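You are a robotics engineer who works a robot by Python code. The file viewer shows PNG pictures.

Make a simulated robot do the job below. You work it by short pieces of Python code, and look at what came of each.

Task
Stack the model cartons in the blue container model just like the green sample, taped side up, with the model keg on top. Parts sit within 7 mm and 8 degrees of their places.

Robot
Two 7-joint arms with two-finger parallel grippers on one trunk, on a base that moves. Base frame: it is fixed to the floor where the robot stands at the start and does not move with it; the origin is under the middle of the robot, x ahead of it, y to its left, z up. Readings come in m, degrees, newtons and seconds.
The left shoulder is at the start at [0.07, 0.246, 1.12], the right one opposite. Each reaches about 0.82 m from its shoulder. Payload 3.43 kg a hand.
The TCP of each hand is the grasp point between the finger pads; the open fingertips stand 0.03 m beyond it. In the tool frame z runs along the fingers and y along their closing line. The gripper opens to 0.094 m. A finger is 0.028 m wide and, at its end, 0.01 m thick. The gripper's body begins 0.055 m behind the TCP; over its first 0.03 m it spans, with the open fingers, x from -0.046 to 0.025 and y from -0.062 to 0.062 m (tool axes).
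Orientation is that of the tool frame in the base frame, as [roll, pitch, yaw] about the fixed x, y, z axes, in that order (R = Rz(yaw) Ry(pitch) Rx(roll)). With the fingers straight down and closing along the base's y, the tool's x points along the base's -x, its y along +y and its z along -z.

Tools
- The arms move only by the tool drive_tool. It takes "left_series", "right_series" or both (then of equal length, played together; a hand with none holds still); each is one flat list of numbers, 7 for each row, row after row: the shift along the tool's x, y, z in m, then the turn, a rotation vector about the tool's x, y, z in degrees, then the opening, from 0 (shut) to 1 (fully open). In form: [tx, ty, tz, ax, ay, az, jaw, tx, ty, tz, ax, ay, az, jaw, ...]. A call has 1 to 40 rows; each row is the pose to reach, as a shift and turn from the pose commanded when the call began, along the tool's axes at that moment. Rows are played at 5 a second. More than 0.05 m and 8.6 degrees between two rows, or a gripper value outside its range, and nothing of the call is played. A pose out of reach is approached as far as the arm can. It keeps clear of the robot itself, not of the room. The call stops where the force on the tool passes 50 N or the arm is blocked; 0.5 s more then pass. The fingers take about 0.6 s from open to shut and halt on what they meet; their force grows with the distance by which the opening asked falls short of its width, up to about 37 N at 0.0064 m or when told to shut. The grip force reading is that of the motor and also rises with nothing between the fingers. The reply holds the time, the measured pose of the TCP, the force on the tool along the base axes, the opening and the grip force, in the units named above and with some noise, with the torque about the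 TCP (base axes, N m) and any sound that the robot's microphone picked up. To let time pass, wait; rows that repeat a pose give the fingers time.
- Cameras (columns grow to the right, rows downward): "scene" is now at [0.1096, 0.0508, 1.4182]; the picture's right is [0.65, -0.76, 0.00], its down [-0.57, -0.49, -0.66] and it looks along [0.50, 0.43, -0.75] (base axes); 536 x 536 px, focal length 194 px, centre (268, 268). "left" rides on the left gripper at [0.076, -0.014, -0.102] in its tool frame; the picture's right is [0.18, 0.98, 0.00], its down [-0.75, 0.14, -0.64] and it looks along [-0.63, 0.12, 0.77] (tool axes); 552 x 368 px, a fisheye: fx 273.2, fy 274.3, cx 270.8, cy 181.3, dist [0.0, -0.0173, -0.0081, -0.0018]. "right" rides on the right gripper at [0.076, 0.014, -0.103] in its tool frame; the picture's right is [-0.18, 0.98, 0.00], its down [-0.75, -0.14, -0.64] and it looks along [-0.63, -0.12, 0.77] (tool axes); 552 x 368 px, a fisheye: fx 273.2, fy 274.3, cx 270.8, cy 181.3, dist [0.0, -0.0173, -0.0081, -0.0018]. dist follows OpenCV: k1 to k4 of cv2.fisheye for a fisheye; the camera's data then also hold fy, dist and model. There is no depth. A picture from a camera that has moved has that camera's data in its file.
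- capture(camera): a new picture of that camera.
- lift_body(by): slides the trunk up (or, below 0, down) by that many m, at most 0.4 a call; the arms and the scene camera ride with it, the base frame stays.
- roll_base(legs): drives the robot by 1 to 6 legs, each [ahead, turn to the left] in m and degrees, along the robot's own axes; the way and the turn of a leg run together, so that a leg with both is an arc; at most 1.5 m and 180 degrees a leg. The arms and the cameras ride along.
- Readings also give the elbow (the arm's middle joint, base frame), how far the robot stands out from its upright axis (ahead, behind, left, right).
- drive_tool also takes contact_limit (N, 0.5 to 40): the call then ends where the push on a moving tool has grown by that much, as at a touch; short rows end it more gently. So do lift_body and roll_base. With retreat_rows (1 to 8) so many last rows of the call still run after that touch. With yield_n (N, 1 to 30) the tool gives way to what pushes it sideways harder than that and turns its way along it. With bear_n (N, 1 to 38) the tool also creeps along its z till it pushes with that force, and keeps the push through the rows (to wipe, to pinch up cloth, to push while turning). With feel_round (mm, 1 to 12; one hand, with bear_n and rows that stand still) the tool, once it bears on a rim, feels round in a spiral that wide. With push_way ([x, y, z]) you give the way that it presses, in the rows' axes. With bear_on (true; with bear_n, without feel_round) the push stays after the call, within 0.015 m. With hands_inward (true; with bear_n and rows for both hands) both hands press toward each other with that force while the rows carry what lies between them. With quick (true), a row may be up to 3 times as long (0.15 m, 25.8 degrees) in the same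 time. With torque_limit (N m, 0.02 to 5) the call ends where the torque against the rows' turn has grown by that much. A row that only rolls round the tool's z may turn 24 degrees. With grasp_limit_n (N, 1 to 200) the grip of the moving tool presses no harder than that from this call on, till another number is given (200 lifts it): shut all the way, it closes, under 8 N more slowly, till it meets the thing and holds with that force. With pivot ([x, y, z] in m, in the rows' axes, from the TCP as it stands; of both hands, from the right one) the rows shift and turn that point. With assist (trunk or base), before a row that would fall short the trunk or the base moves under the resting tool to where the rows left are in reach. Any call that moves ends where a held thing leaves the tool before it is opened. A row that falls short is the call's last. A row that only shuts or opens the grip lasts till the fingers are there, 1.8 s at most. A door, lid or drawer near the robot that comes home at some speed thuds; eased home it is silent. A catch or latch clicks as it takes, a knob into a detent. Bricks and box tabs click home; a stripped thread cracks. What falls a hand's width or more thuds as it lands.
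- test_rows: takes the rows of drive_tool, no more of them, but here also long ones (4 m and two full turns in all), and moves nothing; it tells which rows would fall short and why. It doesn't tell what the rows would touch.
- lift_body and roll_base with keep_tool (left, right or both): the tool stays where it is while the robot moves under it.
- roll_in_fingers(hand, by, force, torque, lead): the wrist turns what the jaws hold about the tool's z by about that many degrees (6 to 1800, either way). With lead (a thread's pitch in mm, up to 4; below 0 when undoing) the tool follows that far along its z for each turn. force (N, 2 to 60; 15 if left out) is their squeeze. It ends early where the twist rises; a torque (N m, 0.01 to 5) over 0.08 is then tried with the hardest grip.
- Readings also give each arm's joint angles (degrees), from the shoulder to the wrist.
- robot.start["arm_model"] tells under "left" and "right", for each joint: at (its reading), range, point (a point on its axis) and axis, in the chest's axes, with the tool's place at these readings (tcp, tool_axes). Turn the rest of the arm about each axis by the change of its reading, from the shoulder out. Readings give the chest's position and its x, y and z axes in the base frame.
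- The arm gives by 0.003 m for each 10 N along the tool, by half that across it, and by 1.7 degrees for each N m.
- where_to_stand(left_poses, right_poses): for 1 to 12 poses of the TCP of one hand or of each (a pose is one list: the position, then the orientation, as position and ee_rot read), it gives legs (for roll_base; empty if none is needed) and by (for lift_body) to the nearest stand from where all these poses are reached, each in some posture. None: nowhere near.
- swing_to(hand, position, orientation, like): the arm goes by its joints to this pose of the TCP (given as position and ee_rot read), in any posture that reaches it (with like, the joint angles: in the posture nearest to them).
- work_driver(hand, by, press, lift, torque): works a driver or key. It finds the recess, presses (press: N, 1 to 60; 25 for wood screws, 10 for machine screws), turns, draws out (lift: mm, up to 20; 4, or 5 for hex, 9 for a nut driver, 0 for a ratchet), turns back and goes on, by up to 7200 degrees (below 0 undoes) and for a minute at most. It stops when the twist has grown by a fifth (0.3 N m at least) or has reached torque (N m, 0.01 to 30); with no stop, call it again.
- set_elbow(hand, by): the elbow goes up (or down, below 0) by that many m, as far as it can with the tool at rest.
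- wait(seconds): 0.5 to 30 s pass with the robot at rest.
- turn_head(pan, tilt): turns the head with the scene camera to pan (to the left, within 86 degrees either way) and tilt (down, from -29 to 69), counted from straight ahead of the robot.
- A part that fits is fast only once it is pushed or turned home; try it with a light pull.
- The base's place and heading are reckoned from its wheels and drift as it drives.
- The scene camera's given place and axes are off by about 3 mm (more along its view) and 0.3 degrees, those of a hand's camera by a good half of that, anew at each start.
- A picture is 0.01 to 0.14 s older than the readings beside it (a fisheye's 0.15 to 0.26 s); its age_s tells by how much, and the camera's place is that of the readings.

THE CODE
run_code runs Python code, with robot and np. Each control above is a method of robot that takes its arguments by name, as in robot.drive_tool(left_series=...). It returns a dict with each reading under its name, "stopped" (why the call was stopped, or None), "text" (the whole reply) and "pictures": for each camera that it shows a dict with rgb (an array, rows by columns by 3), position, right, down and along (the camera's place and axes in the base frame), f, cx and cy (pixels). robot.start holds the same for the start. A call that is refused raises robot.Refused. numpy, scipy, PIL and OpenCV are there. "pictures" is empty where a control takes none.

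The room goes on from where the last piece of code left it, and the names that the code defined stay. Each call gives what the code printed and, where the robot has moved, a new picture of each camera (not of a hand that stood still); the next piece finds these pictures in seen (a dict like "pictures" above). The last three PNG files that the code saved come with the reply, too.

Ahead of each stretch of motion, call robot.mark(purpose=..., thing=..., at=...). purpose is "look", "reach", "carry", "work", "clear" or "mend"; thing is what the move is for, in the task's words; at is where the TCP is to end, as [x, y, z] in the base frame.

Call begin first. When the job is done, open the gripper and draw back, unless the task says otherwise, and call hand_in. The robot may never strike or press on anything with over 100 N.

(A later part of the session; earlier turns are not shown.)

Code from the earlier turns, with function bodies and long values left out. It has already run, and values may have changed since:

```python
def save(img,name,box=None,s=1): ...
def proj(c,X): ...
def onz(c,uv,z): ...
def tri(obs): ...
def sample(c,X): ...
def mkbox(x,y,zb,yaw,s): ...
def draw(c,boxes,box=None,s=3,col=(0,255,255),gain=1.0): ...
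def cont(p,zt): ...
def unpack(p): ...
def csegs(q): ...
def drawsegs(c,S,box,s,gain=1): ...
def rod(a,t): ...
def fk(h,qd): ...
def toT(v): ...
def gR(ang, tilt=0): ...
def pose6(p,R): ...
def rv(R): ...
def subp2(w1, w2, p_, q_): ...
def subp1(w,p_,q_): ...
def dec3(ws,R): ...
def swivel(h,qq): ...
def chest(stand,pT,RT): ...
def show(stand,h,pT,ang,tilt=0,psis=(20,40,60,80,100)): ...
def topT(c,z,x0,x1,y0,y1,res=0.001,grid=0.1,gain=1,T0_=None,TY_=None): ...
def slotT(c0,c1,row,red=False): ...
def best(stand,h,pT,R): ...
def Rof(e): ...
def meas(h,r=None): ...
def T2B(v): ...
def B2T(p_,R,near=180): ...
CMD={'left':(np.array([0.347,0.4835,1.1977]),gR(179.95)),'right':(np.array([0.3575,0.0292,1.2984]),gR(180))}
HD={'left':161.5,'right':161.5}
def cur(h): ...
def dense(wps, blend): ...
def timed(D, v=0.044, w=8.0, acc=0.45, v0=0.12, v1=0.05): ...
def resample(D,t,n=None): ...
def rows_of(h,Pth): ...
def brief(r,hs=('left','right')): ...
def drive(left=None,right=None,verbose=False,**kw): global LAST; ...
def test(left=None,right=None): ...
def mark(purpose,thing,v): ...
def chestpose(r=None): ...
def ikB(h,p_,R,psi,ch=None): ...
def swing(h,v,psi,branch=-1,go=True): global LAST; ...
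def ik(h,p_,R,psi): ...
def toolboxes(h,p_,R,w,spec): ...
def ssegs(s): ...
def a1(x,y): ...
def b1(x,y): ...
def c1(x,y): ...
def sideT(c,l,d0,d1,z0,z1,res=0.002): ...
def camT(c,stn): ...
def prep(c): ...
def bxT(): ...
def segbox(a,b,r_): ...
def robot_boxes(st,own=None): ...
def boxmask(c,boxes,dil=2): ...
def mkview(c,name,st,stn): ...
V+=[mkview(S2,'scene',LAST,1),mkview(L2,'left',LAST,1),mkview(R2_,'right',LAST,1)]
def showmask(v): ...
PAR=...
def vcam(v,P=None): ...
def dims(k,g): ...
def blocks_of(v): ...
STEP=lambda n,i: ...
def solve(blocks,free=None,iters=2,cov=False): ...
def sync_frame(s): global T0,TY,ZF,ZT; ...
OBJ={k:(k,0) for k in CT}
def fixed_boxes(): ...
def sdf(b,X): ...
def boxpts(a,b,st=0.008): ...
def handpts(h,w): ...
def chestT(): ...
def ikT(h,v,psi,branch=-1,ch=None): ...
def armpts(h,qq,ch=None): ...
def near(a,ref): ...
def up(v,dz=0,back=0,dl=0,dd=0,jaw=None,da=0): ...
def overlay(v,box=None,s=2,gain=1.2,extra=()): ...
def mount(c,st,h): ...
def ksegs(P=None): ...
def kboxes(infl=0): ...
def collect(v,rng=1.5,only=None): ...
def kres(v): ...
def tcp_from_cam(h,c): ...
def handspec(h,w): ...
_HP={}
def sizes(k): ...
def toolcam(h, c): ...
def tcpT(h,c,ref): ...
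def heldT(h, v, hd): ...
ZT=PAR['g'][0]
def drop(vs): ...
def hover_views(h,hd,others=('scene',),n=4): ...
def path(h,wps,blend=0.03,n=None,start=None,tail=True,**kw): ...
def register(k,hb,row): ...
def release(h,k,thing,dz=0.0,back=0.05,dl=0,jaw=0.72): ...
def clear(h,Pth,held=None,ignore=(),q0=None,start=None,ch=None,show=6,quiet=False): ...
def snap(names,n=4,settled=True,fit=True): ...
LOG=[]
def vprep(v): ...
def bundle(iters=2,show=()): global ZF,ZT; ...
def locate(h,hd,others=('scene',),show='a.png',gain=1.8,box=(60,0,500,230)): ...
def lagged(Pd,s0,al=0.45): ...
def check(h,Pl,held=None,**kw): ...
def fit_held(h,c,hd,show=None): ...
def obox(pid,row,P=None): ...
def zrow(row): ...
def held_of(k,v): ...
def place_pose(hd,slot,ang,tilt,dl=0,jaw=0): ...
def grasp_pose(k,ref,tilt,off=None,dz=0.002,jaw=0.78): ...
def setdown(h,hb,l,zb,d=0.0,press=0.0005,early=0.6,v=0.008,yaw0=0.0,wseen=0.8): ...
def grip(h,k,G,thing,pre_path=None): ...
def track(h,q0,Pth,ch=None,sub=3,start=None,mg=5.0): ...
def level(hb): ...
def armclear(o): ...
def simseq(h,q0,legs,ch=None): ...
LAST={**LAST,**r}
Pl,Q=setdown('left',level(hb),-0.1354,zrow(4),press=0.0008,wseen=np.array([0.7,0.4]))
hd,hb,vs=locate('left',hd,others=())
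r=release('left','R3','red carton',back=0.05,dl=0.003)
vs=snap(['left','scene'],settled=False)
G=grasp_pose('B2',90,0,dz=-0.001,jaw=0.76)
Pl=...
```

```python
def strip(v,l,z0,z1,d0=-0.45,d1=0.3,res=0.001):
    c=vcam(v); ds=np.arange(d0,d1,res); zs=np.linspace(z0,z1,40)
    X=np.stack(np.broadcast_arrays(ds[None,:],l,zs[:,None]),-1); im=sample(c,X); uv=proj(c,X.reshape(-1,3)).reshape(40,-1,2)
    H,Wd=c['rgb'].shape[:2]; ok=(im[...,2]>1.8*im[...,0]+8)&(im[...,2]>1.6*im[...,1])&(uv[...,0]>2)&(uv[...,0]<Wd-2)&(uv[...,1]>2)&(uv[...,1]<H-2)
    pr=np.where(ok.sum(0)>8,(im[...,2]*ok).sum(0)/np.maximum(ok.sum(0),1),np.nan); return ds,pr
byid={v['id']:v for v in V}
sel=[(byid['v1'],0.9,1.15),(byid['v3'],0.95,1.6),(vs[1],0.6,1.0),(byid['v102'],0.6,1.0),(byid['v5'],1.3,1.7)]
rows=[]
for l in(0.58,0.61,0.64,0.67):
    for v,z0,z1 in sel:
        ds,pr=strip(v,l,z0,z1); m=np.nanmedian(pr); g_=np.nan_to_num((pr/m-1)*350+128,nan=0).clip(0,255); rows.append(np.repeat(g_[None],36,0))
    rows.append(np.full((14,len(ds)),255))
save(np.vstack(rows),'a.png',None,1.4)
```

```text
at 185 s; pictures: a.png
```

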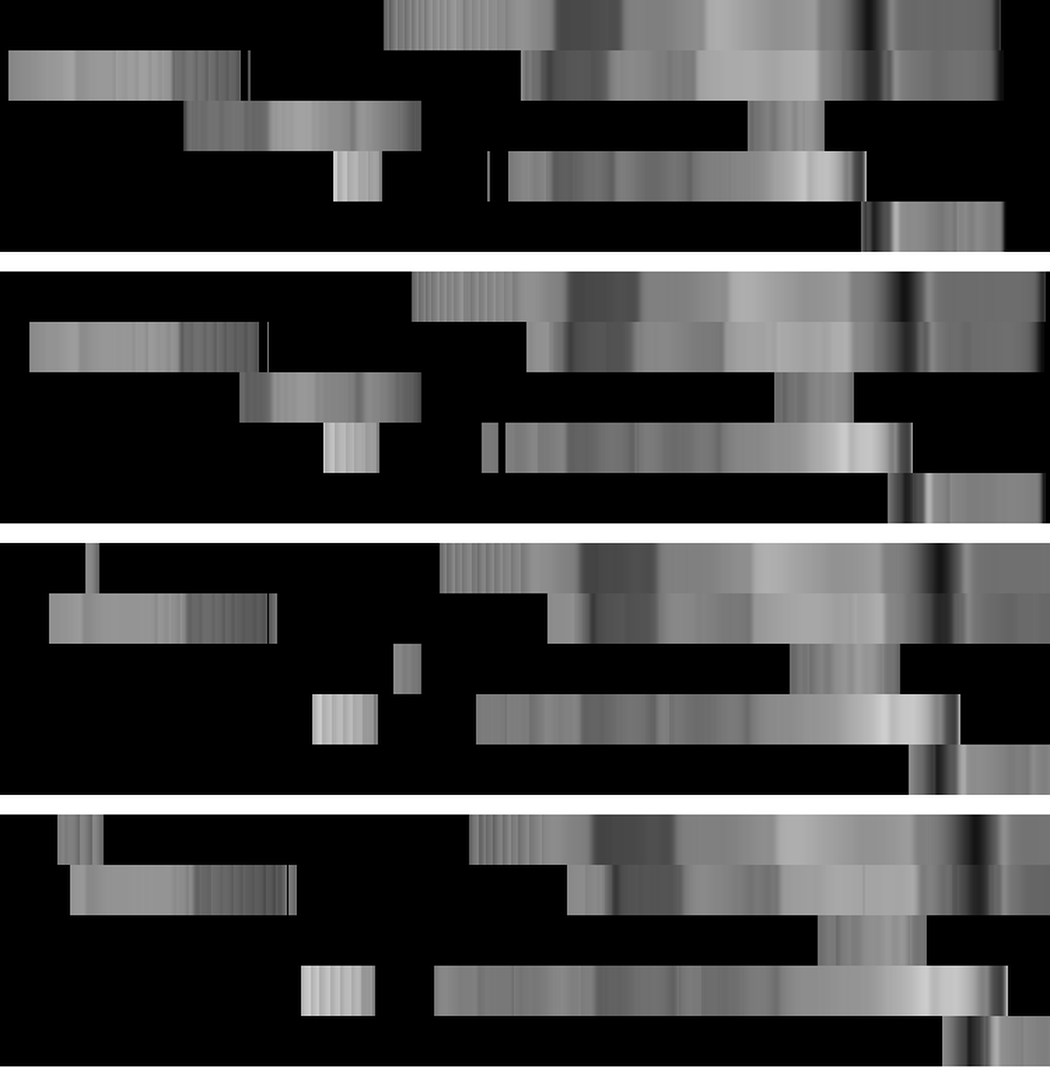

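```python
hd=grip('left','B2',G,'brown carton',Pl); print(LAST['stands out'])
Q=place_pose(hd,(4,6,4),90,0,dl=-0.0012); Hv=up(Q,0.013,dl=0.005); print(Q)
Pl=path('left',[up(G,0.245,jaw=0,dd=0.025,dl=-0.05,da=4),[-0.005,0.03,1.135,89,0,0],up(Hv,0.045,dl=0.02),Hv],blend=[0.12,0.06,0.03])
q1=check('left',Pl,hd); t=test(left=Pl)
```

```text
t 190.8 stopped: None {}
  left T [-0.1004  0.4607  0.8875 73.4835 -0.    ] cmd [-0.1001  0.4603  0.8858 73.7329  0.      0.    ] w 0.0538 gf 21.4 F [0.7, 0.3, 0.6] 
    q [156.7, 103.8, 2.6, 107.4, -83.1, -88.5, -70.5] psi 90 elbowT [-0.416  0.489  1.177]
 held B2 shift mm [-0.7 -0.4  0.8] rot deg [ 0.02 -0.07  0.04] n 89 res 0.33
[0.706, 0.272, 0.596, 0.455]
[ 0.0004 -0.068   1.019  90.      0.      0.    ]
 clear left (21 rows): held-R3 7.9@21, held-Y2 14.1@21, held-B3 14.2@21, finger-table 15.2@0, arm-curtain 37.7@6, finger-B3 22.9@21
   joint margins [ 15  21  88  20  81  47 102] end q [120  -2  57  93 -38 -69  -1] psi 46
   with lag: held-R3 8.2@22, finger-table 12.1@0, held-Y2 14.8@22, held-B3 14.9@22, arm-curtain 37.7@6
test(21 rows): every row is in reach
at 191 s; pictures: scene, left
```

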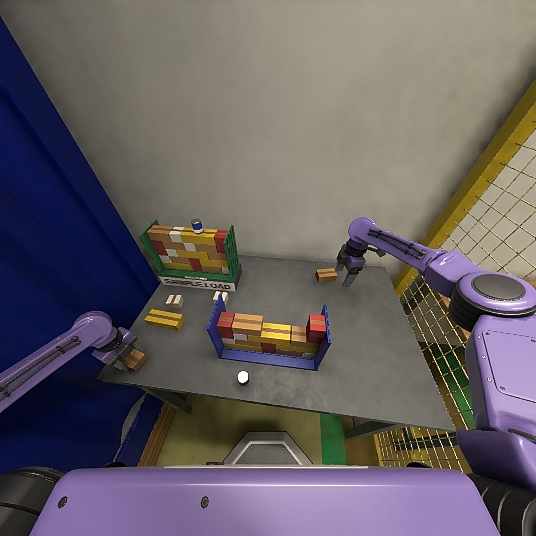

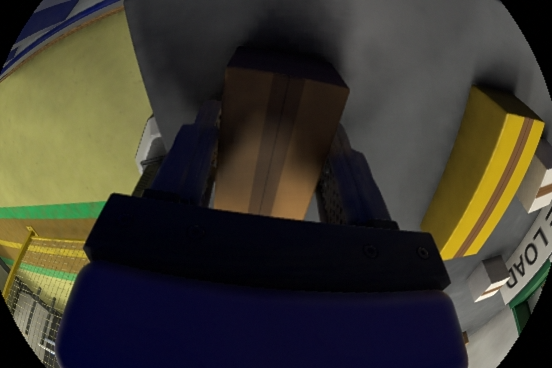

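```python
SS=snap(['scene'],n=8)[0]
save(SS['cam']['rgb'],'b.png',(130,205,250,300),10)
mark('carry','brown carton',Q)
r=drive(left=Pl)
hd,hb,vs=locate('left',hd)
```

```text
t 195.4 stopped: None {}
  left T [-0.0005 -0.0651  1.0323 89.7835 -0.    ] cmd [ 0.0004 -0.063   1.032  90.      0.      0.    ] w 0.0539 gf 21.2 F [-0.3, 0.9, 0.7] 
    q [120.8, -2.7, 56.3, 93.3, -36.6, -68.7, -2.0] psi 45 elbowT [-0.126  0.203  1.386]
 held B2 shift mm [ 0.  -0.3 -0.1] rot deg [ 0.04  0.23 -0.07] n 116 res 0.28
 seen [-0.0011 -0.0642  1.0127] bottom 0.9933 yaw 89.95 up [ 0.19 -0.23] | by command [ 0.     -0.0637  1.0129] | n 115 res 0.16 sd [0.2 0.4 0.4]
at 195 s; pictures: scene, left, b.png, a.png
```

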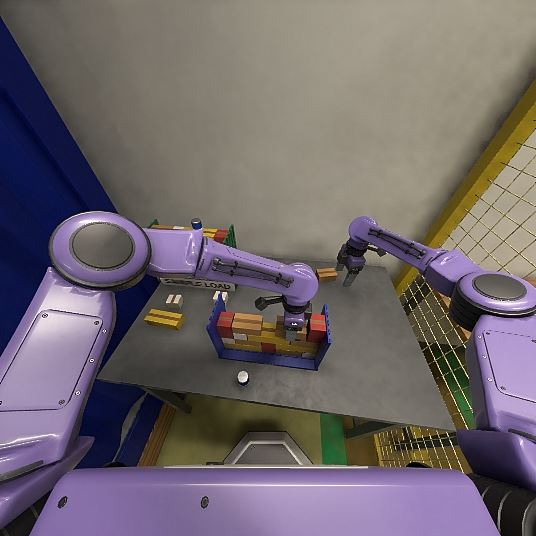

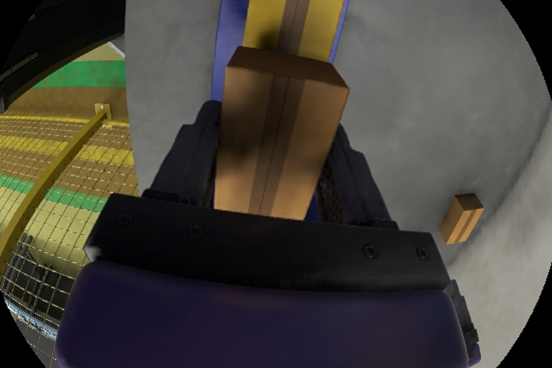

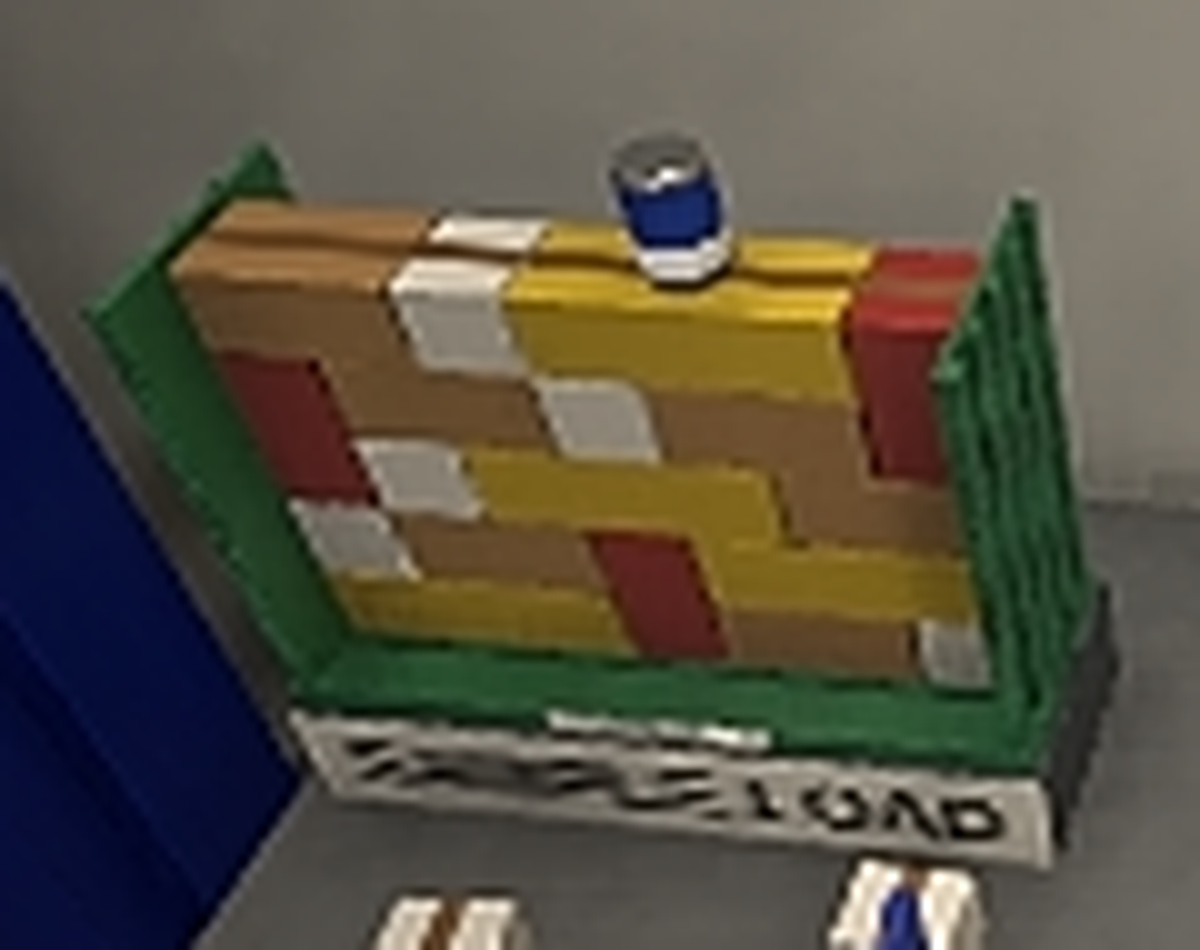

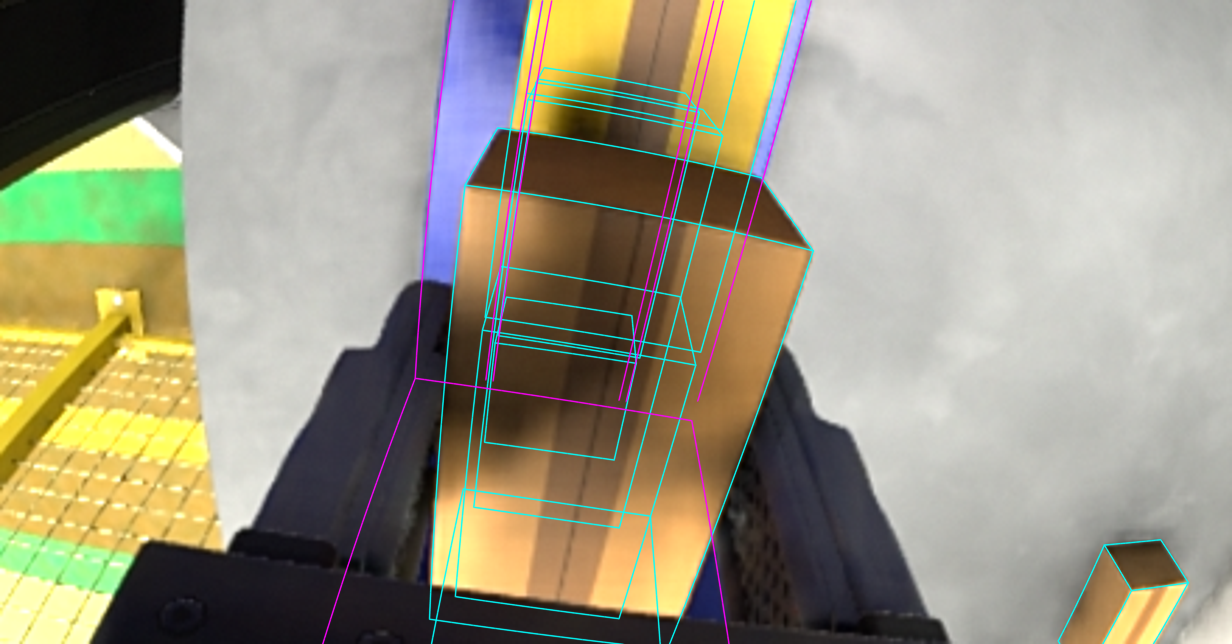

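```python
Pl,Q=setdown('left',level(hb),-0.068,zrow(4),press=0.0008,wseen=np.array([0.7,0.7])); print(len(Pl))
mark('carry','brown carton',Q)
r=drive(left=Pl,contact_limit=9); print(r['left_ft_torque'])
hd,hb,vs=locate('left',hd,others=())
```

```text
shift mm [  0.8  -4.  -13.9] turn 0.05 tilt 0
5
t 196.6 stopped: None {}
  left T [ 0.0004 -0.0672  1.0199 89.7835 -0.    ] cmd [ 0.0011 -0.0669  1.0181 90.0512  0.      0.    ] w 0.0539 gf 21.5 F [0.3, 0.5, 0.4] 
    q [119.4, -4.0, 55.4, 92.1, -37.6, -67.3, -2.2] psi 44 elbowT [-0.125  0.198  1.377]
[-0.02, 0.03, 0.01]
 held B2 shift mm [-0.  -0.3  0. ] rot deg [ 0.04  0.01 -0.07] n 115 res 0.28
 seen [ 0.0003 -0.0685  1.0001] bottom 0.9807 yaw 89.97 up [ 0.1 -0.2] | by command [ 0.0008 -0.0677  0.999 ] | n 114 res 0.15 sd [0.2 0.4 0.4]
at 197 s; pictures: scene, left, a.png
```

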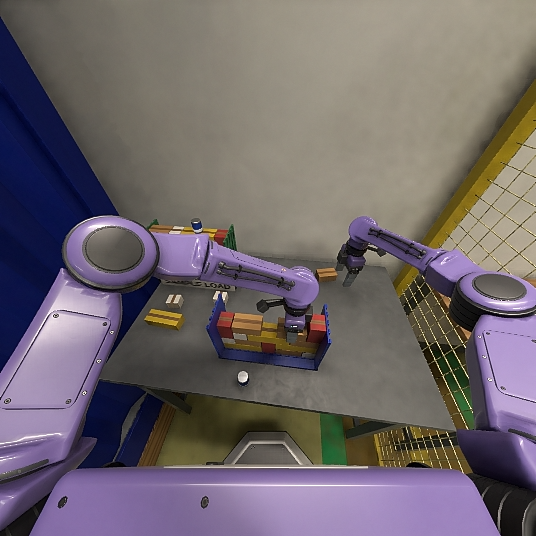

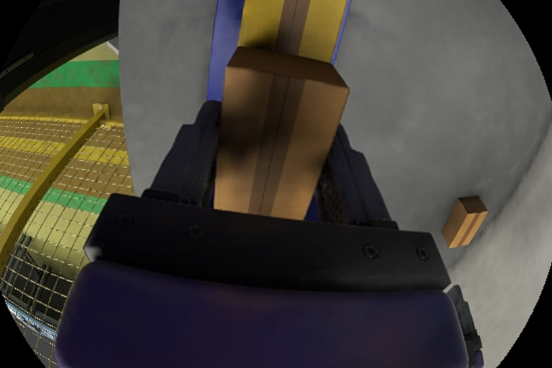

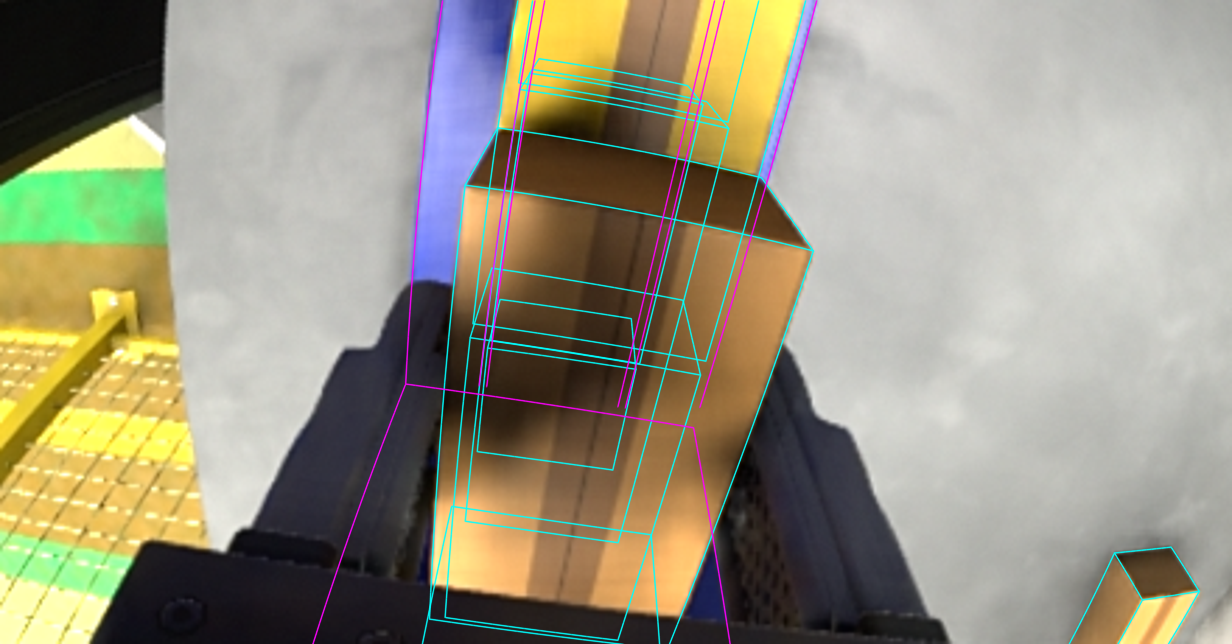

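```python
register('B2',hb,4)
r=release('left','B2','brown carton',back=0.05)
vs=snap(['left','scene'],settled=False); bundle(show=['B2p','R3p','B5p','W4'])
G=grasp_pose('W4',180,8,dz=0.0,jaw=0.76); print(G)
Pl=path('left',[[0.03,-0.02,1.125,100,2,0.74],up(G,0.225,dd=-0.025,dl=-0.015,da=-8),up(G,0.0,back=0.07),G],blend=[0.06,0.09,0.03],tail=False)
q1=check('left',Pl); t=test(left=Pl)
```

```text
t 198.2 stopped: None {}
  left T [-0.0002 -0.0684  1.0673 89.7833  0.1   ] cmd [ 0.0011 -0.0669  1.0681 90.0512  0.      0.72  ] w 0.0677 gf 0.1 F [-0.2, -0.2, 0.0] 
    q [123.9, -1.6, 58.9, 92.7, -32.2, -73.2, -1.8] psi 45 elbowT [-0.135  0.205  1.398]
bundle 26915 0.138 [0.8481 0.0425 0.0877 0.1327 0.0496 0.0388 0.0789 0.04  ] [0.3168 0.1188 0.8605 1.0652 0.0559 0.1189 0.003  0.0034] 23s
  B2p [ 0.0004 -0.0685 90.0544]
  R3p [-0.0005 -0.1366 89.9727]
  B5p [ 0.      0.0672 90.2027]
  W4 [ 0.1772  0.2297 -2.545 ]
[  0.1751   0.2298   0.8869 177.455    8.       0.76  ]
 clear left (18 rows): finger-table 7.3@18, finger-W4 9.1@18, arm-sample 31.3@18, body-sample 20.7@18, finger-B2 24.5@0, arm-wl 50.0@18
   joint margins [ 37  22  88  50 130  88 139] end q [101  13  28  64 -34 -47  30] psi 32
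   with lag: finger-W4 9.0@18, finger-table 9.5@19, arm-sample 31.7@19, body-sample 21.0@19, finger-B2 22.8@0
test(18 rows): every row is in reach
at 198 s; pictures: scene, left
```

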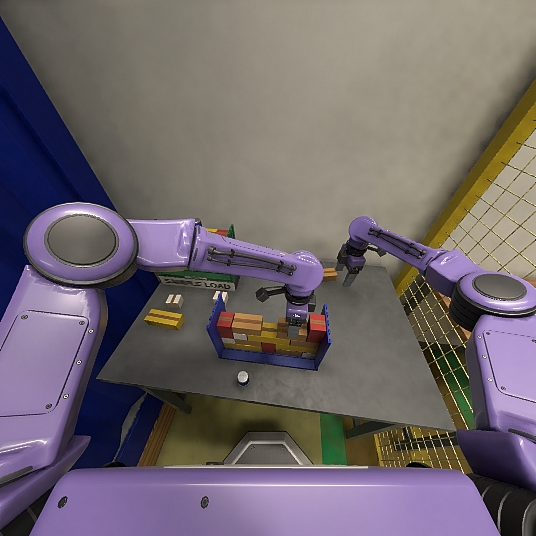

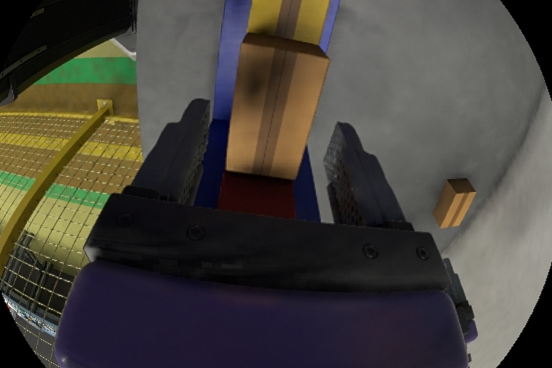

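```python
hd=grip('left','W4',G,'white carton',Pl)
Q=place_pose(hd,(3,4,4),90,8,dl=-0.0006); Hv=up(Q,0.052); print(Q)
Pl=path('left',[up(G,0.215,jaw=0,dd=-0.025,dl=-0.012,da=-10),[0.09,0.06,1.115,118,8,0],up(Hv,0.04,dd=0.004,da=2),Hv],blend=[0.08,0.05,0.03])
q1=check('left',Pl,hd); t=test(left=Pl)
```

```text
t 203.2 stopped: None {}
  left T [  0.1738   0.2298   0.8878 177.3967   8.    ] cmd [  0.1751   0.2298   0.8869 177.455    8.       0.    ] w 0.0538 gf 20.1 F [0.1, -0.5, -0.5] 
    q [101.8, 13.0, 28.3, 64.0, -33.9, -47.0, 30.5] psi 32 elbowT [-0.11   0.295  1.282]
 held W4 shift mm [-1.6 -0.5 -1.3] rot deg [ 0.11 -0.73 -0.11] n 139 res 0.2
[ 0.0005  0.0029  1.0178 90.      8.      0.    ]
 clear left (18 rows): arm-sample 32.3@0, held-B5 13.2@18, held-B2 13.7@18, finger-table 15.0@0, body-sample 21.4@0, finger-B5 22.3@18
   joint margins [ 39  37  90  38 126  94 141] end q [125  16  56 106 -38 -65 -10] psi 50
   with lag: finger-table 11.7@0, arm-sample 31.9@0, held-B5 13.8@19, held-B2 14.3@19, body-sample 21.1@0
test(18 rows): every row is in reach
at 203 s; pictures: scene, left
```

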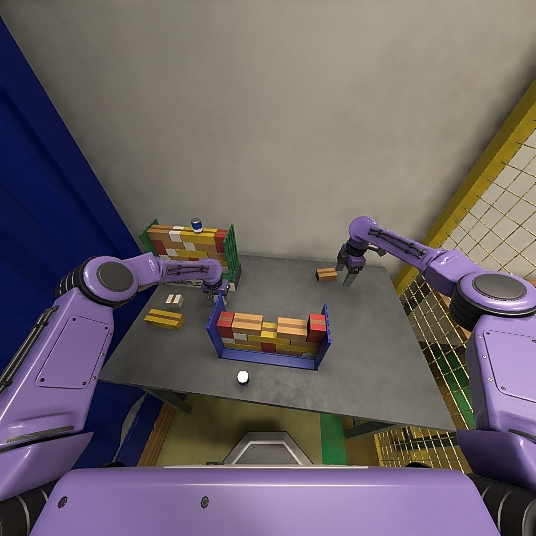

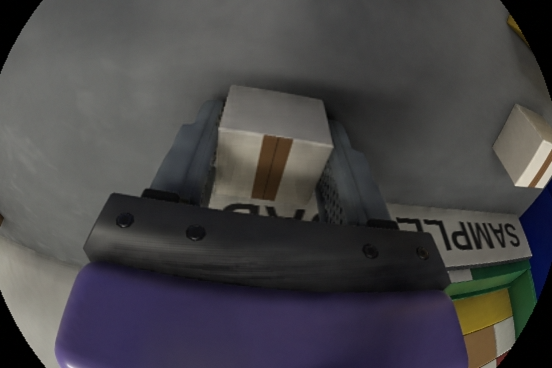

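```python
mark('carry','white carton',Q)
r=drive(left=Pl)
hd,hb,vs=locate('left',hd)
save(overlay(vs[1],(200,280,370,390),7,1.2,[hb]),'b.png')
```

```text
time_s: 205.4
left_position: [0.5574, 0.5495, 1.107]
left_ee_rot: [179.9, 7.8, 164.9]
left_force: [-0.2, 0.6, -0.5]
left_ft_torque: [-0.03, 0.01, 0.0]
left_width: 0.0301
left_finger_force: 0.1
left_joint angles: [130.7, 20.4, 40.0, 88.0, -28.0, -67.9, 18.2]
left_elbow: [0.2215, 0.6127, 1.414]
right_position: [0.81, 0.2027, 1.0192]
right_ee_rot: [-180.0, 1.9, -59.2]
right_force: [0.4, -0.1, 0.6]
right_ft_torque: [0.03, -0.04, 0.02]
right_width: 0.0709
right_finger_force: 0.1
right_joint angles: [98.0, 33.3, 65.2, 55.8, -43.5, -91.7, -49.1]
right_elbow: [0.5594, -0.0149, 1.2763]
left joints allow a turn about the tool's z of: [220.0, -190.0]
trunk travel left (down, up): [-0.83, 0.01]
robot x, y, heading: [0.0992, 0.1911, 25.5]
stands out: [0.706, 0.272, 0.407, 0.455]
chest position: [0.1011, 0.189, 1.2494]
chest axes: [[0.9014, 0.433, -0.0003], [-0.433, 0.9014, -0.0003], [0.0001, 0.0004, 1.0]]
head pan, tilt: [0.0, 44.9]
heard: thud
stopped in row 10 (left hand): the held thing left the tool; the commanded pose is now the measured one
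t 205.4 stopped: stopped in row 10 (left hand): the held thing left the tool; the commanded pose is now the measured one {'heard': 'thud'}
  left T [  0.1235   0.1499   1.107  146.0964   7.8   ] cmd [  0.1235   0.1499   1.107  146.0964   7.8      0.    ] w 0.0301 gf 0.1 F [-0.2, 0.6, -0.5] 
    q [130.7, 20.4, 40.0, 88.0, -28.0, -67.9, 18.2] psi 42 elbowT [-0.174  0.318  1.414]
 held W4 shift mm [-2.  -1.1  2.5] rot deg [-0.   -0.22 -0.01] n 32 res 0.34
 seen [0.128  0.1464 1.086 ] bottom 1.0666 yaw 146.21 up [-0.61  0.3 ] | by command [0.1277 0.1458 1.0869] | n 286 res 0.23 sd [0.4 0.2 0.2]
at 206 s; pictures: scene, left, a.png, b.png
```

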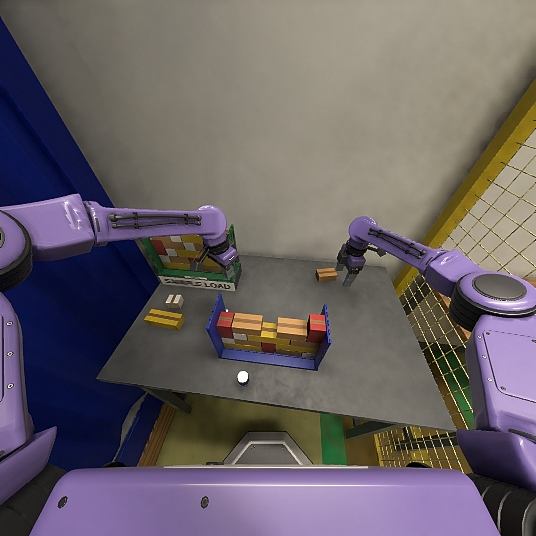

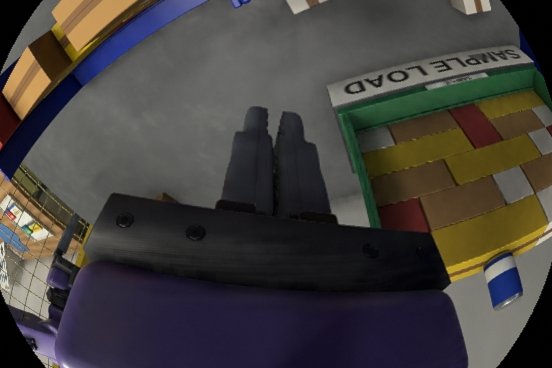

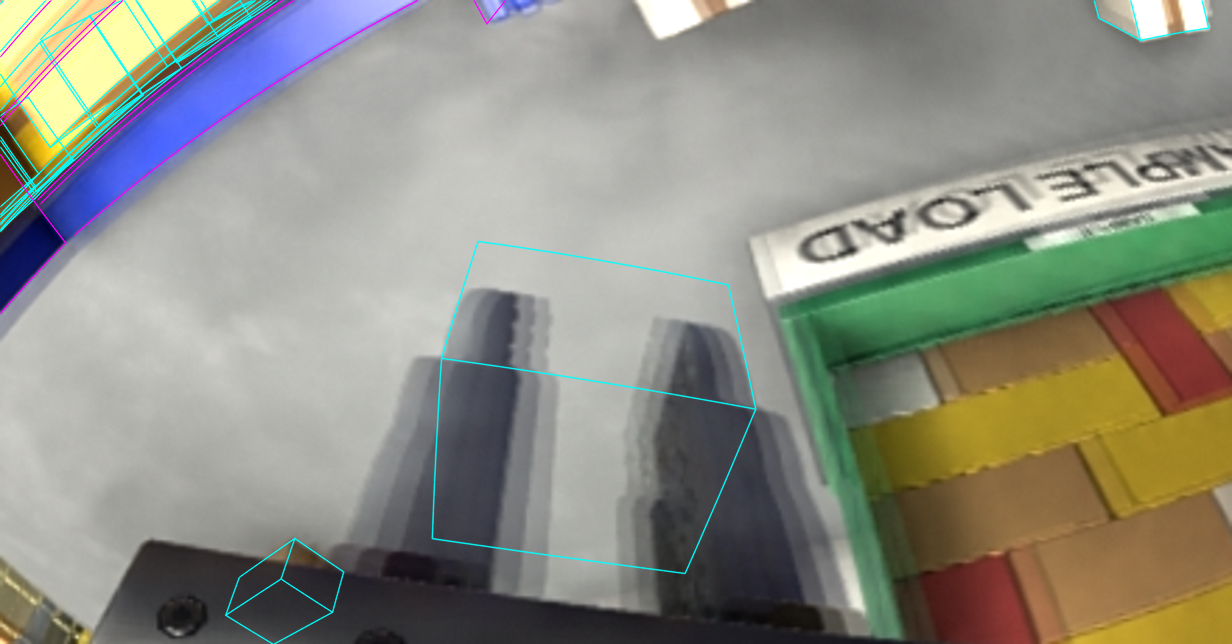

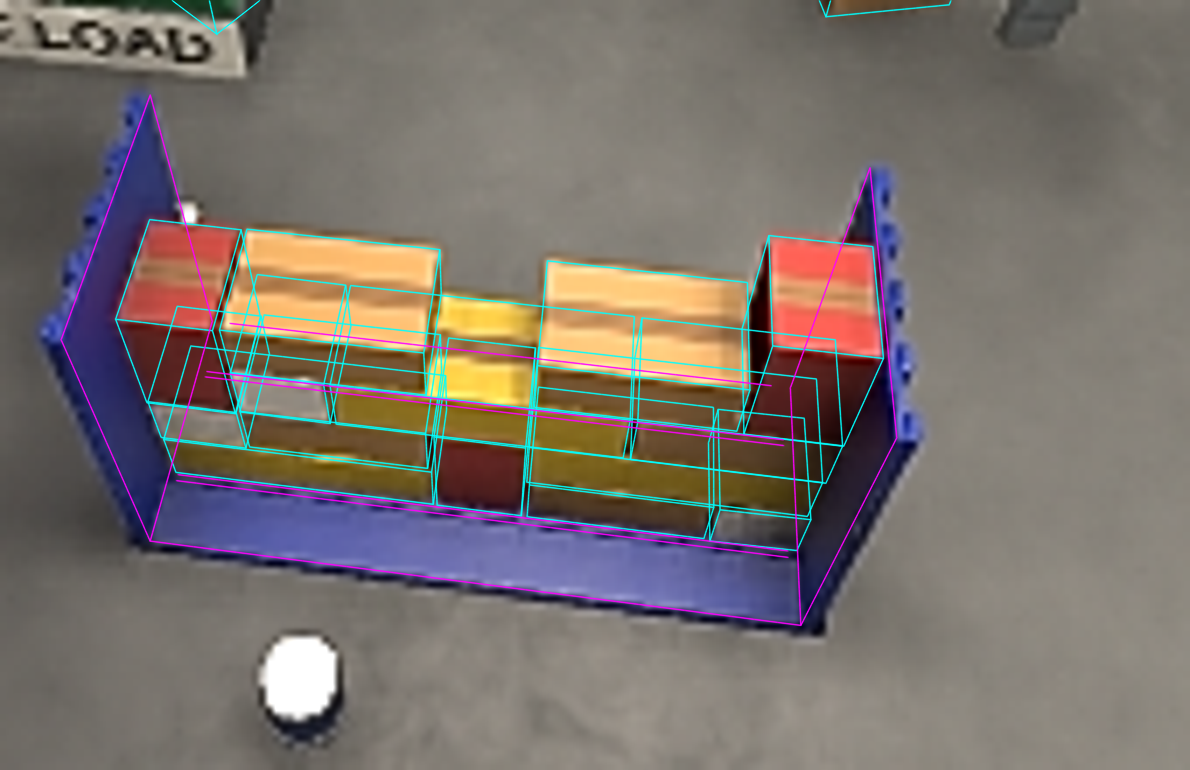

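```python
drop(vs)
r=robot.wait(seconds=0.5); LAST={**LAST,**r}; brief(r,['left'])
vs=snap(['left','scene'],settled=False)
v=vs[0]; c=vcam(v)
save(draw(c,[],(220,0,380,60),7),'a.png')
save(draw(vcam(vs[1]),[],(195,280,255,330),14),'b.png')
print(onz(c,[(296,13.5),(287,0),(328,0)],ZT+0.039),onz(c,[(296,13.5)],ZT+0.0425),onz(c,[(296,13.5)],ZT+0.05))
print(tri([(c,(296,13.5)),(vcam(vs[1]),(200+196/7,280+203/7))]))
```

```text
t 206.9 stopped: None {}
  left T [  0.1236   0.1501   1.1065 146.2828   7.8   ] cmd [  0.1235   0.1499   1.107  146.0964   7.8      0.    ] w 0.0 gf 3.0 F [0.1, 0.3, 0.0] 
    q [130.8, 20.5, 39.9, 87.9, -27.8, -68.0, 18.2] psi 42 elbowT [-0.174  0.318  1.414]
[[0.1134 0.1789 0.8871]
 [0.0948 0.1758 0.8871]
 [0.1098 0.2178 0.8871]] [[0.1126 0.179  0.8906]] [[0.1109 0.1792 0.8981]]
(array([0.1128, 0.1784, 0.8921]), [array([-0.3,  0.6]), array([-0.2,  0.1])])
at 207 s; pictures: scene, a.png, b.png
```

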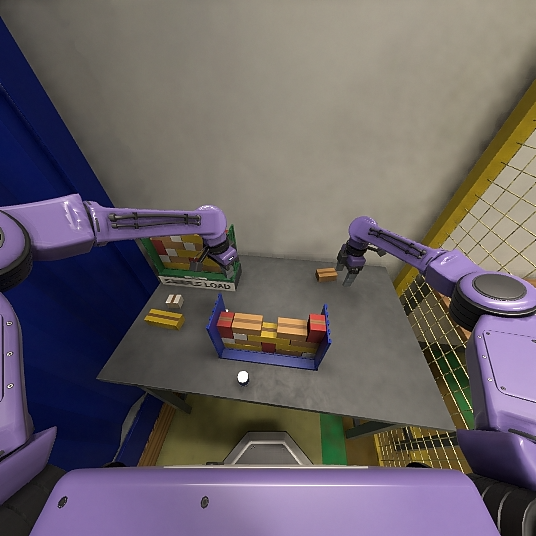

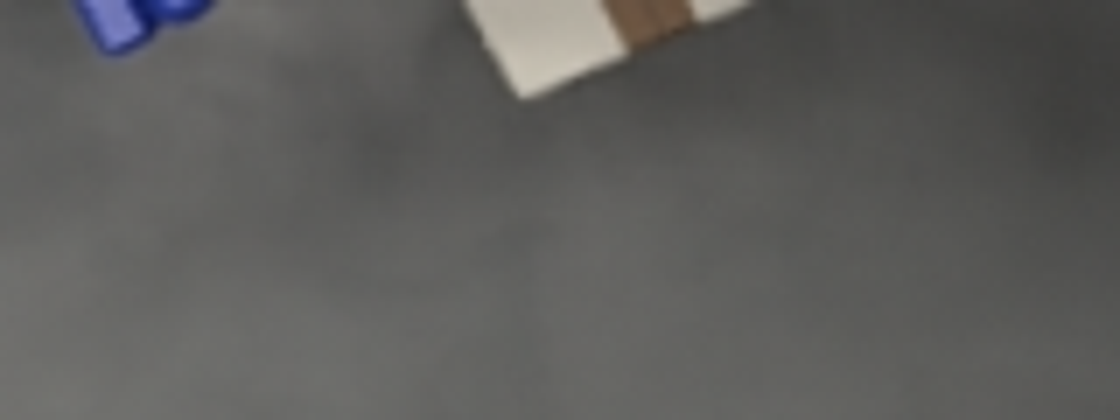

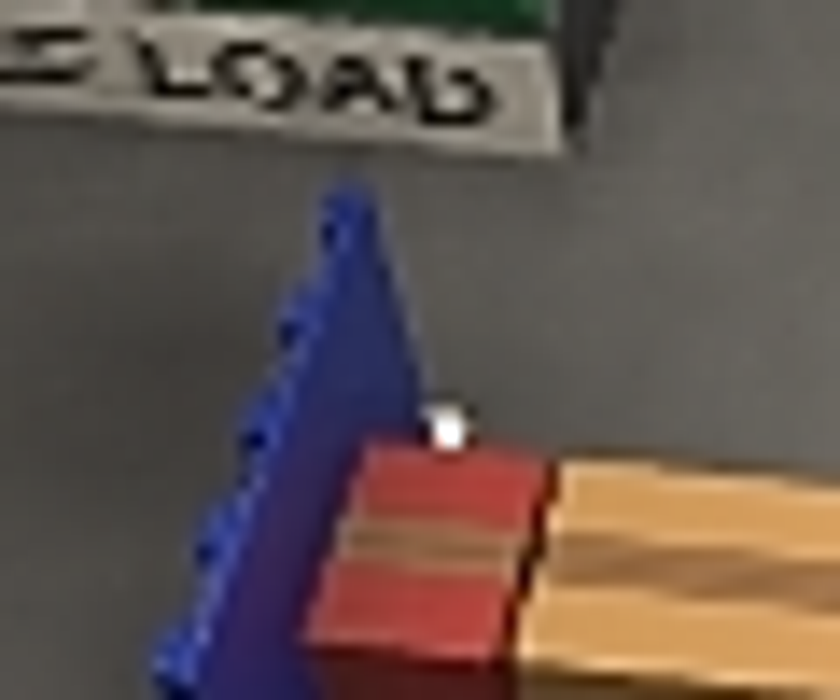

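```python
tc=toolcam('left',v['cam'])
fb=toolboxes('left',np.zeros(3),np.eye(3),0,[([-.014,0,-.04],[.014,s*.01,.03]) for s in(1,-1)])
save(np.hstack([draw(tc,fb,(205,90,345,230),4.3,gain=2.0),draw(tc,[],(205,90,345,230),4.3,gain=2.0)]),'a.png')
PAR['W4b']=np.array([0.0893,0.2012,7.0]); OBJ['W4']=('W4b',0)
for o in vs: o['objs']=dict(OBJ)
for rg in(4,2.5,2):
    collect(v,rg); solve(blocks_of(v),['W4b',v['id']],3)
print(PAR['W4b'],{k:len(m[0]) for k,m in v['M'].items()})
save(overlay(v,(220,0,380,60),7),'b.png')
for tl,of in((10,0.004),(13,0.004),(16,0.005),(13,0.007)):
    G=grasp_pose('W4b',0,tl,off=of,dz=-0.002,jaw=0.72); print(tl,of)
    for ps in(35,60): clear('left',[G],start=up(G,back=0.06),q0=ikT('left',up(G,back=0.06),ps),show=7)
```

```text
[0.0898 0.1988 7.5398] {'W5': 14, 'B6': 4, 'R2': 4, 'Y3': 25, 'B3': 10, 'B4': 7, 'Y2': 23, 'B5': 57, 'R3': 21, 'B2': 77, 'W4': 12}
10 0.004
 clear left (1 rows): arm-wl 22.1@1, body-wl 4.6@1, finger-table 5.0@1, finger-W4 7.8@1, body-sample 11.3@0, finger-floor 21.0@1, finger-wl 21.2@1
   joint margins [ 63  36 117  70 140  98  38] end q [ 104   13   30   72  -24  -63 -134] psi 34
 clear left (1 rows): arm-wl 22.3@1, body-wl 4.6@1, finger-table 5.0@1, finger-W4 7.8@1, body-sample 11.3@0, finger-floor 21.0@1, finger-wl 21.2@1
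   joint margins [ 74  48  93  70 118  84  52] end q [  93   25   53   72  -46  -77 -120] psi 59
13 0.004
 clear left (1 rows): body-sample 4.2@0, finger-table 4.6@1, body-wl 6.8@1, arm-wl 27.8@1, finger-W4 7.8@1, arm-sample 35.0@0, finger-floor 19.6@1
   joint margins [ 65  36 116  66 144  92  38] end q [ 102   13   30   68  -20  -68 -134] psi 34
 clear left (1 rows): body-sample 4.2@0, finger-table 4.6@1, body-wl 6.8@1, finger-W4 7.8@1, arm-wl 28.1@1, arm-sample 37.4@0, finger-floor 19.6@1
   joint margins [ 75  47  92  66 122  80  51] end q [  92   24   54   68  -42  -81 -121] psi 60
16 0.005
 clear left (1 rows): body-sample -3.5@0, arm-sample 22.5@0, finger-table 4.4@1, finger-W4 7.8@1, arm-wl 30.3@1, body-wl 10.6@1, finger-floor 19.2@1
   joint margins [ 67  35 116  62 148  87  37] end q [ 100   12   31   64  -16  -74 -135] psi 34
 clear left (1 rows): body-sample -3.5@0, finger-table 4.4@1, arm-sample 24.4@0, finger-W4 7.8@1, arm-wl 30.6@1, body-wl 10.6@1, finger-floor 19.2@1
   joint margins [ 77  45  92  62 126  75  50] end q [  90   22   55   64  -38  -85 -122] psi 60
13 0.007
 clear left (1 rows): body-sample 1.2@0, finger-table 4.6@1, finger-W4 7.8@1, arm-wl 28.8@1, body-wl 9.4@1, arm-sample 32.0@0, finger-floor 22.6@1
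   joint margins [ 65  35 116  65 144  92  37] end q [ 102   12   30   67  -20  -69 -135] psi 34
 clear left (1 rows): body-sample 1.2@0, finger-table 4.6@1, finger-W4 7.8@1, arm-wl 29.1@1, body-wl 9.4@1, arm-sample 34.3@0, finger-floor 22.6@1
   joint margins [ 76  46  92  65 123  79  51] end q [  91   23   54   67  -41  -81 -121] psi 60
at 207 s; pictures: a.png, b.png
```

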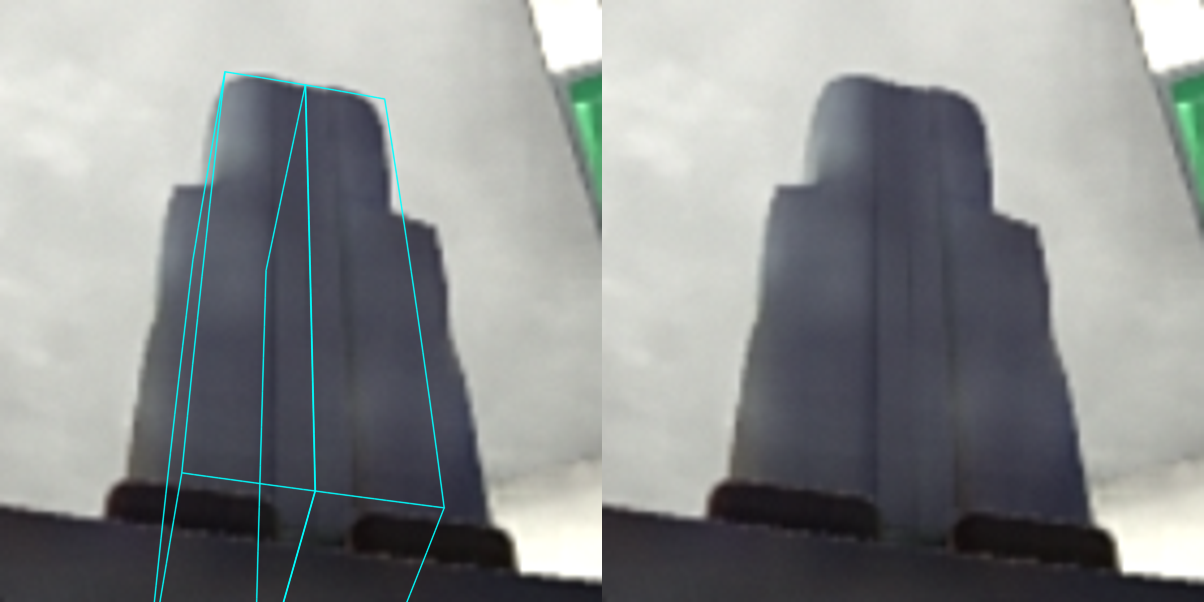

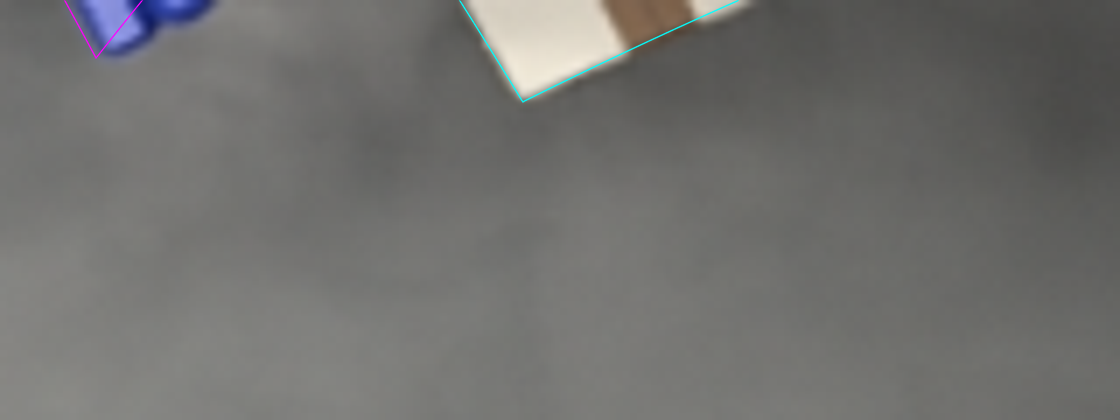

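```python
_fb=fixed_boxes
def fixed_boxes():
    K_=_fb(); K_['sample']=mkbox(0.302,0.354,ZT,0,[0.14,0.352,0.078]); K_['sload']=mkbox(0.303,0.354,0.92,0,[0.052,0.32,0.205])
    for n,s_ in(('swr',-1),('swl',1)): K_[n]=mkbox(0.303,0.354+s_*0.165,0.92,0,[0.124,0.016,0.21])
    return K_
def handpts(h,w):
    key=(h,round(w,3))
    if key not in _HP:
        sp=handspec(h,w); th=np.linspace(0,2*np.pi,28); cyl=np.vstack([np.stack([.037*np.cos(th),.037*np.sin(th),0*th+z],1) for z in np.linspace(-.16,-.1,8)])
        _HP[key]=(np.vstack([boxpts(np.array(a),np.array(b),0.005) for a,b in sp[:6]]),np.vstack([boxpts(np.array(a),np.array(b),0.005) for i,(a,b) in enumerate(sp[6:]) if i!=3]+[cyl]))
    return _HP[key]
_HP={}
for tl,of in((12,0.004),(15,0.005),(18,0.005)):
    G=grasp_pose('W4b',0,tl,off=of,dz=-0.002,jaw=0.72); print(tl,of)
    clear('left',path('left',[G],start=up(G,0.15)),start=up(G,0.15),q0=ikT('left',up(G,0.15),55),show=7)
    hd=held_of('W4',G); Q=place_pose(hd,(3,4,4),90,tl,dl=-0.0006); clear('left',[Q],hd,start=up(Q,0.05),q0=ikT('left',up(Q,0.05),55),show=7)
```

```text
12 0.004
 clear left (7 rows): finger-table 4.8@7, body-wl 6.0@2, arm-wl 26.4@7, finger-W4 7.6@5, finger-floor 20.0@6, finger-wl 20.0@0, body-swr 25.1@1
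   joint margins [ 58  45  97  65 125  73  49] end q [  95   22   48   69  -39  -76 -123] psi 54
 clear left (1 rows): held-Y2 1.2@1, held-B5 2.6@0, held-B2 2.8@0, finger-B5 5.2@1, finger-Y2 6.2@1, finger-B2 9.2@0, body-wl 39.8@1
   joint margins [ 51  41  90  37 115 104 162] end q [117  18  55 107 -49 -57 -10] psi 55
15 0.005
 clear left (7 rows): finger-table 4.5@7, finger-W4 7.6@5, body-wl 9.6@2, arm-wl 30.0@7, finger-floor 19.7@6, finger-wl 19.7@0, body-swr 21.4@0
   joint margins [ 59  44  97  63 129  69  48] end q [  93   21   49   65  -35  -81 -124] psi 54
 clear left (1 rows): held-Y2 1.2@1, held-B5 2.6@1, held-B2 2.8@0, finger-B5 3.8@1, finger-Y2 5.9@1, finger-B2 8.8@0, body-wl 32.9@1
   joint margins [ 50  43  91  36 116 108 159] end q [117  20  54 108 -48 -53 -13] psi 55
18 0.005
 clear left (7 rows): finger-table 4.3@7, finger-W4 7.6@4, arm-swr 31.7@7, arm-wl 32.6@7, body-wl 12.8@2, body-sample 17.7@7, finger-floor 18.4@7
   joint margins [ 61  42  96  59 133  65  47] end q [  92   19   50   61  -31  -86 -125] psi 54
 clear left (1 rows): held-Y2 1.2@1, held-B5 2.6@1, held-B2 2.8@0, finger-B5 3.3@1, finger-Y2 5.7@1, finger-B2 7.5@0, body-wl 27.7@1
   joint margins [ 50  44  92  35 117 111 155] end q [118  21  53 108 -47 -50 -17] psi 54
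at 207 s; pictures: none, as the robot has not moved
```

```python
# the commanded pose is now the robot's measured one: take the mean of the two readings
CMD['left']=(np.array([0.5574,0.5496,1.1067]),gR(165.0,7.8)); HD['left']=146
G=grasp_pose('W4b',0,15,off=0.005,dz=-0.002,jaw=0.74); pre=up(G,0.075,dd=0.005,dl=0.003)
Pl=path('left',[[0.112,0.2,1.06,22,14,0.74],pre],blend=0.05)
q1=check('left',Pl); t=test(left=np.r_[Pl,path('left',[G],start=pre)])
```

```text
clear left (22 rows): body-wl 15.4@22, finger-wl 16.1@10, body-swr 21.6@22, arm-swr 45.1@22, finger-W4 41.4@22, body-sload 41.5@18
   joint margins [ 39  44  82  56 125  63  59] end q [  94   29   65   71  -39  -98 -113] psi 70
   with lag: body-wl 15.5@23, finger-wl 15.9@11, body-swr 21.8@23, arm-swr 45.3@23, finger-W4 42.1@23
test(28 rows): every row is in reach
at 207 s; pictures: scene
```

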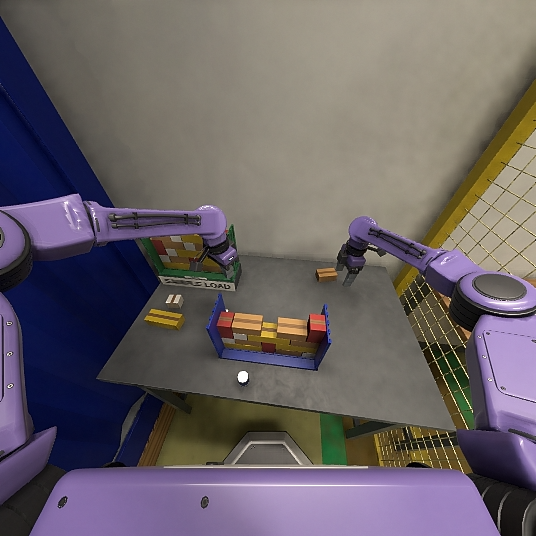

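```python
mark('mend','white carton',G)
r=drive(left=Pl)
vs=snap(['left']); v=vs[0]; print(LOG[-1][1],PAR[v['id']])
for rg in(6,4,2.5,2):
    collect(v,rg); solve(blocks_of(v),['W4b',v['id']],3)
print(PAR['W4b'],{k:len(m[0]) for k,m in v['M'].items()},kres(v),PAR[v['id']])
save(overlay(v,(60,0,500,230),2.8,1.3),'a.png')
```

```text
t 211.6 stopped: None {}
  left T [ 0.1002  0.2029  0.9614  7.8314 14.9002] cmd [ 0.0998  0.2024  0.9599  7.5398 15.      0.74  ] w 0.069 gf 0.0 F [0.5, 0.2, 0.7] 
    q [94.0, 28.3, 65.0, 70.6, -39.1, -97.6, -112.3] psi 69 elbowT [-0.131  0.353  1.259]
[-0.0001 -0.0007  0.0003 -0.0029 -0.0016  0.0056] [ 0.0007  0.0006 -0.0022 -0.0035  0.0047 -0.0028]
[0.0905 0.1994 5.5993] {'Y4': 111, 'W1': 7, 'B1': 8, 'R2': 32, 'Y3': 56, 'B3': 25, 'Y1': 12, 'W2': 7, 'B4': 12, 'Y2': 29, 'R3': 30, 'B2': 35, 'W4': 124} {'darkbb': (29, -0.09), 'Rfoot': (4, 0.33)} [ 0.0005  0.0002 -0.0025 -0.0046  0.0051 -0.003 ]
at 212 s; pictures: scene, left, a.png
```

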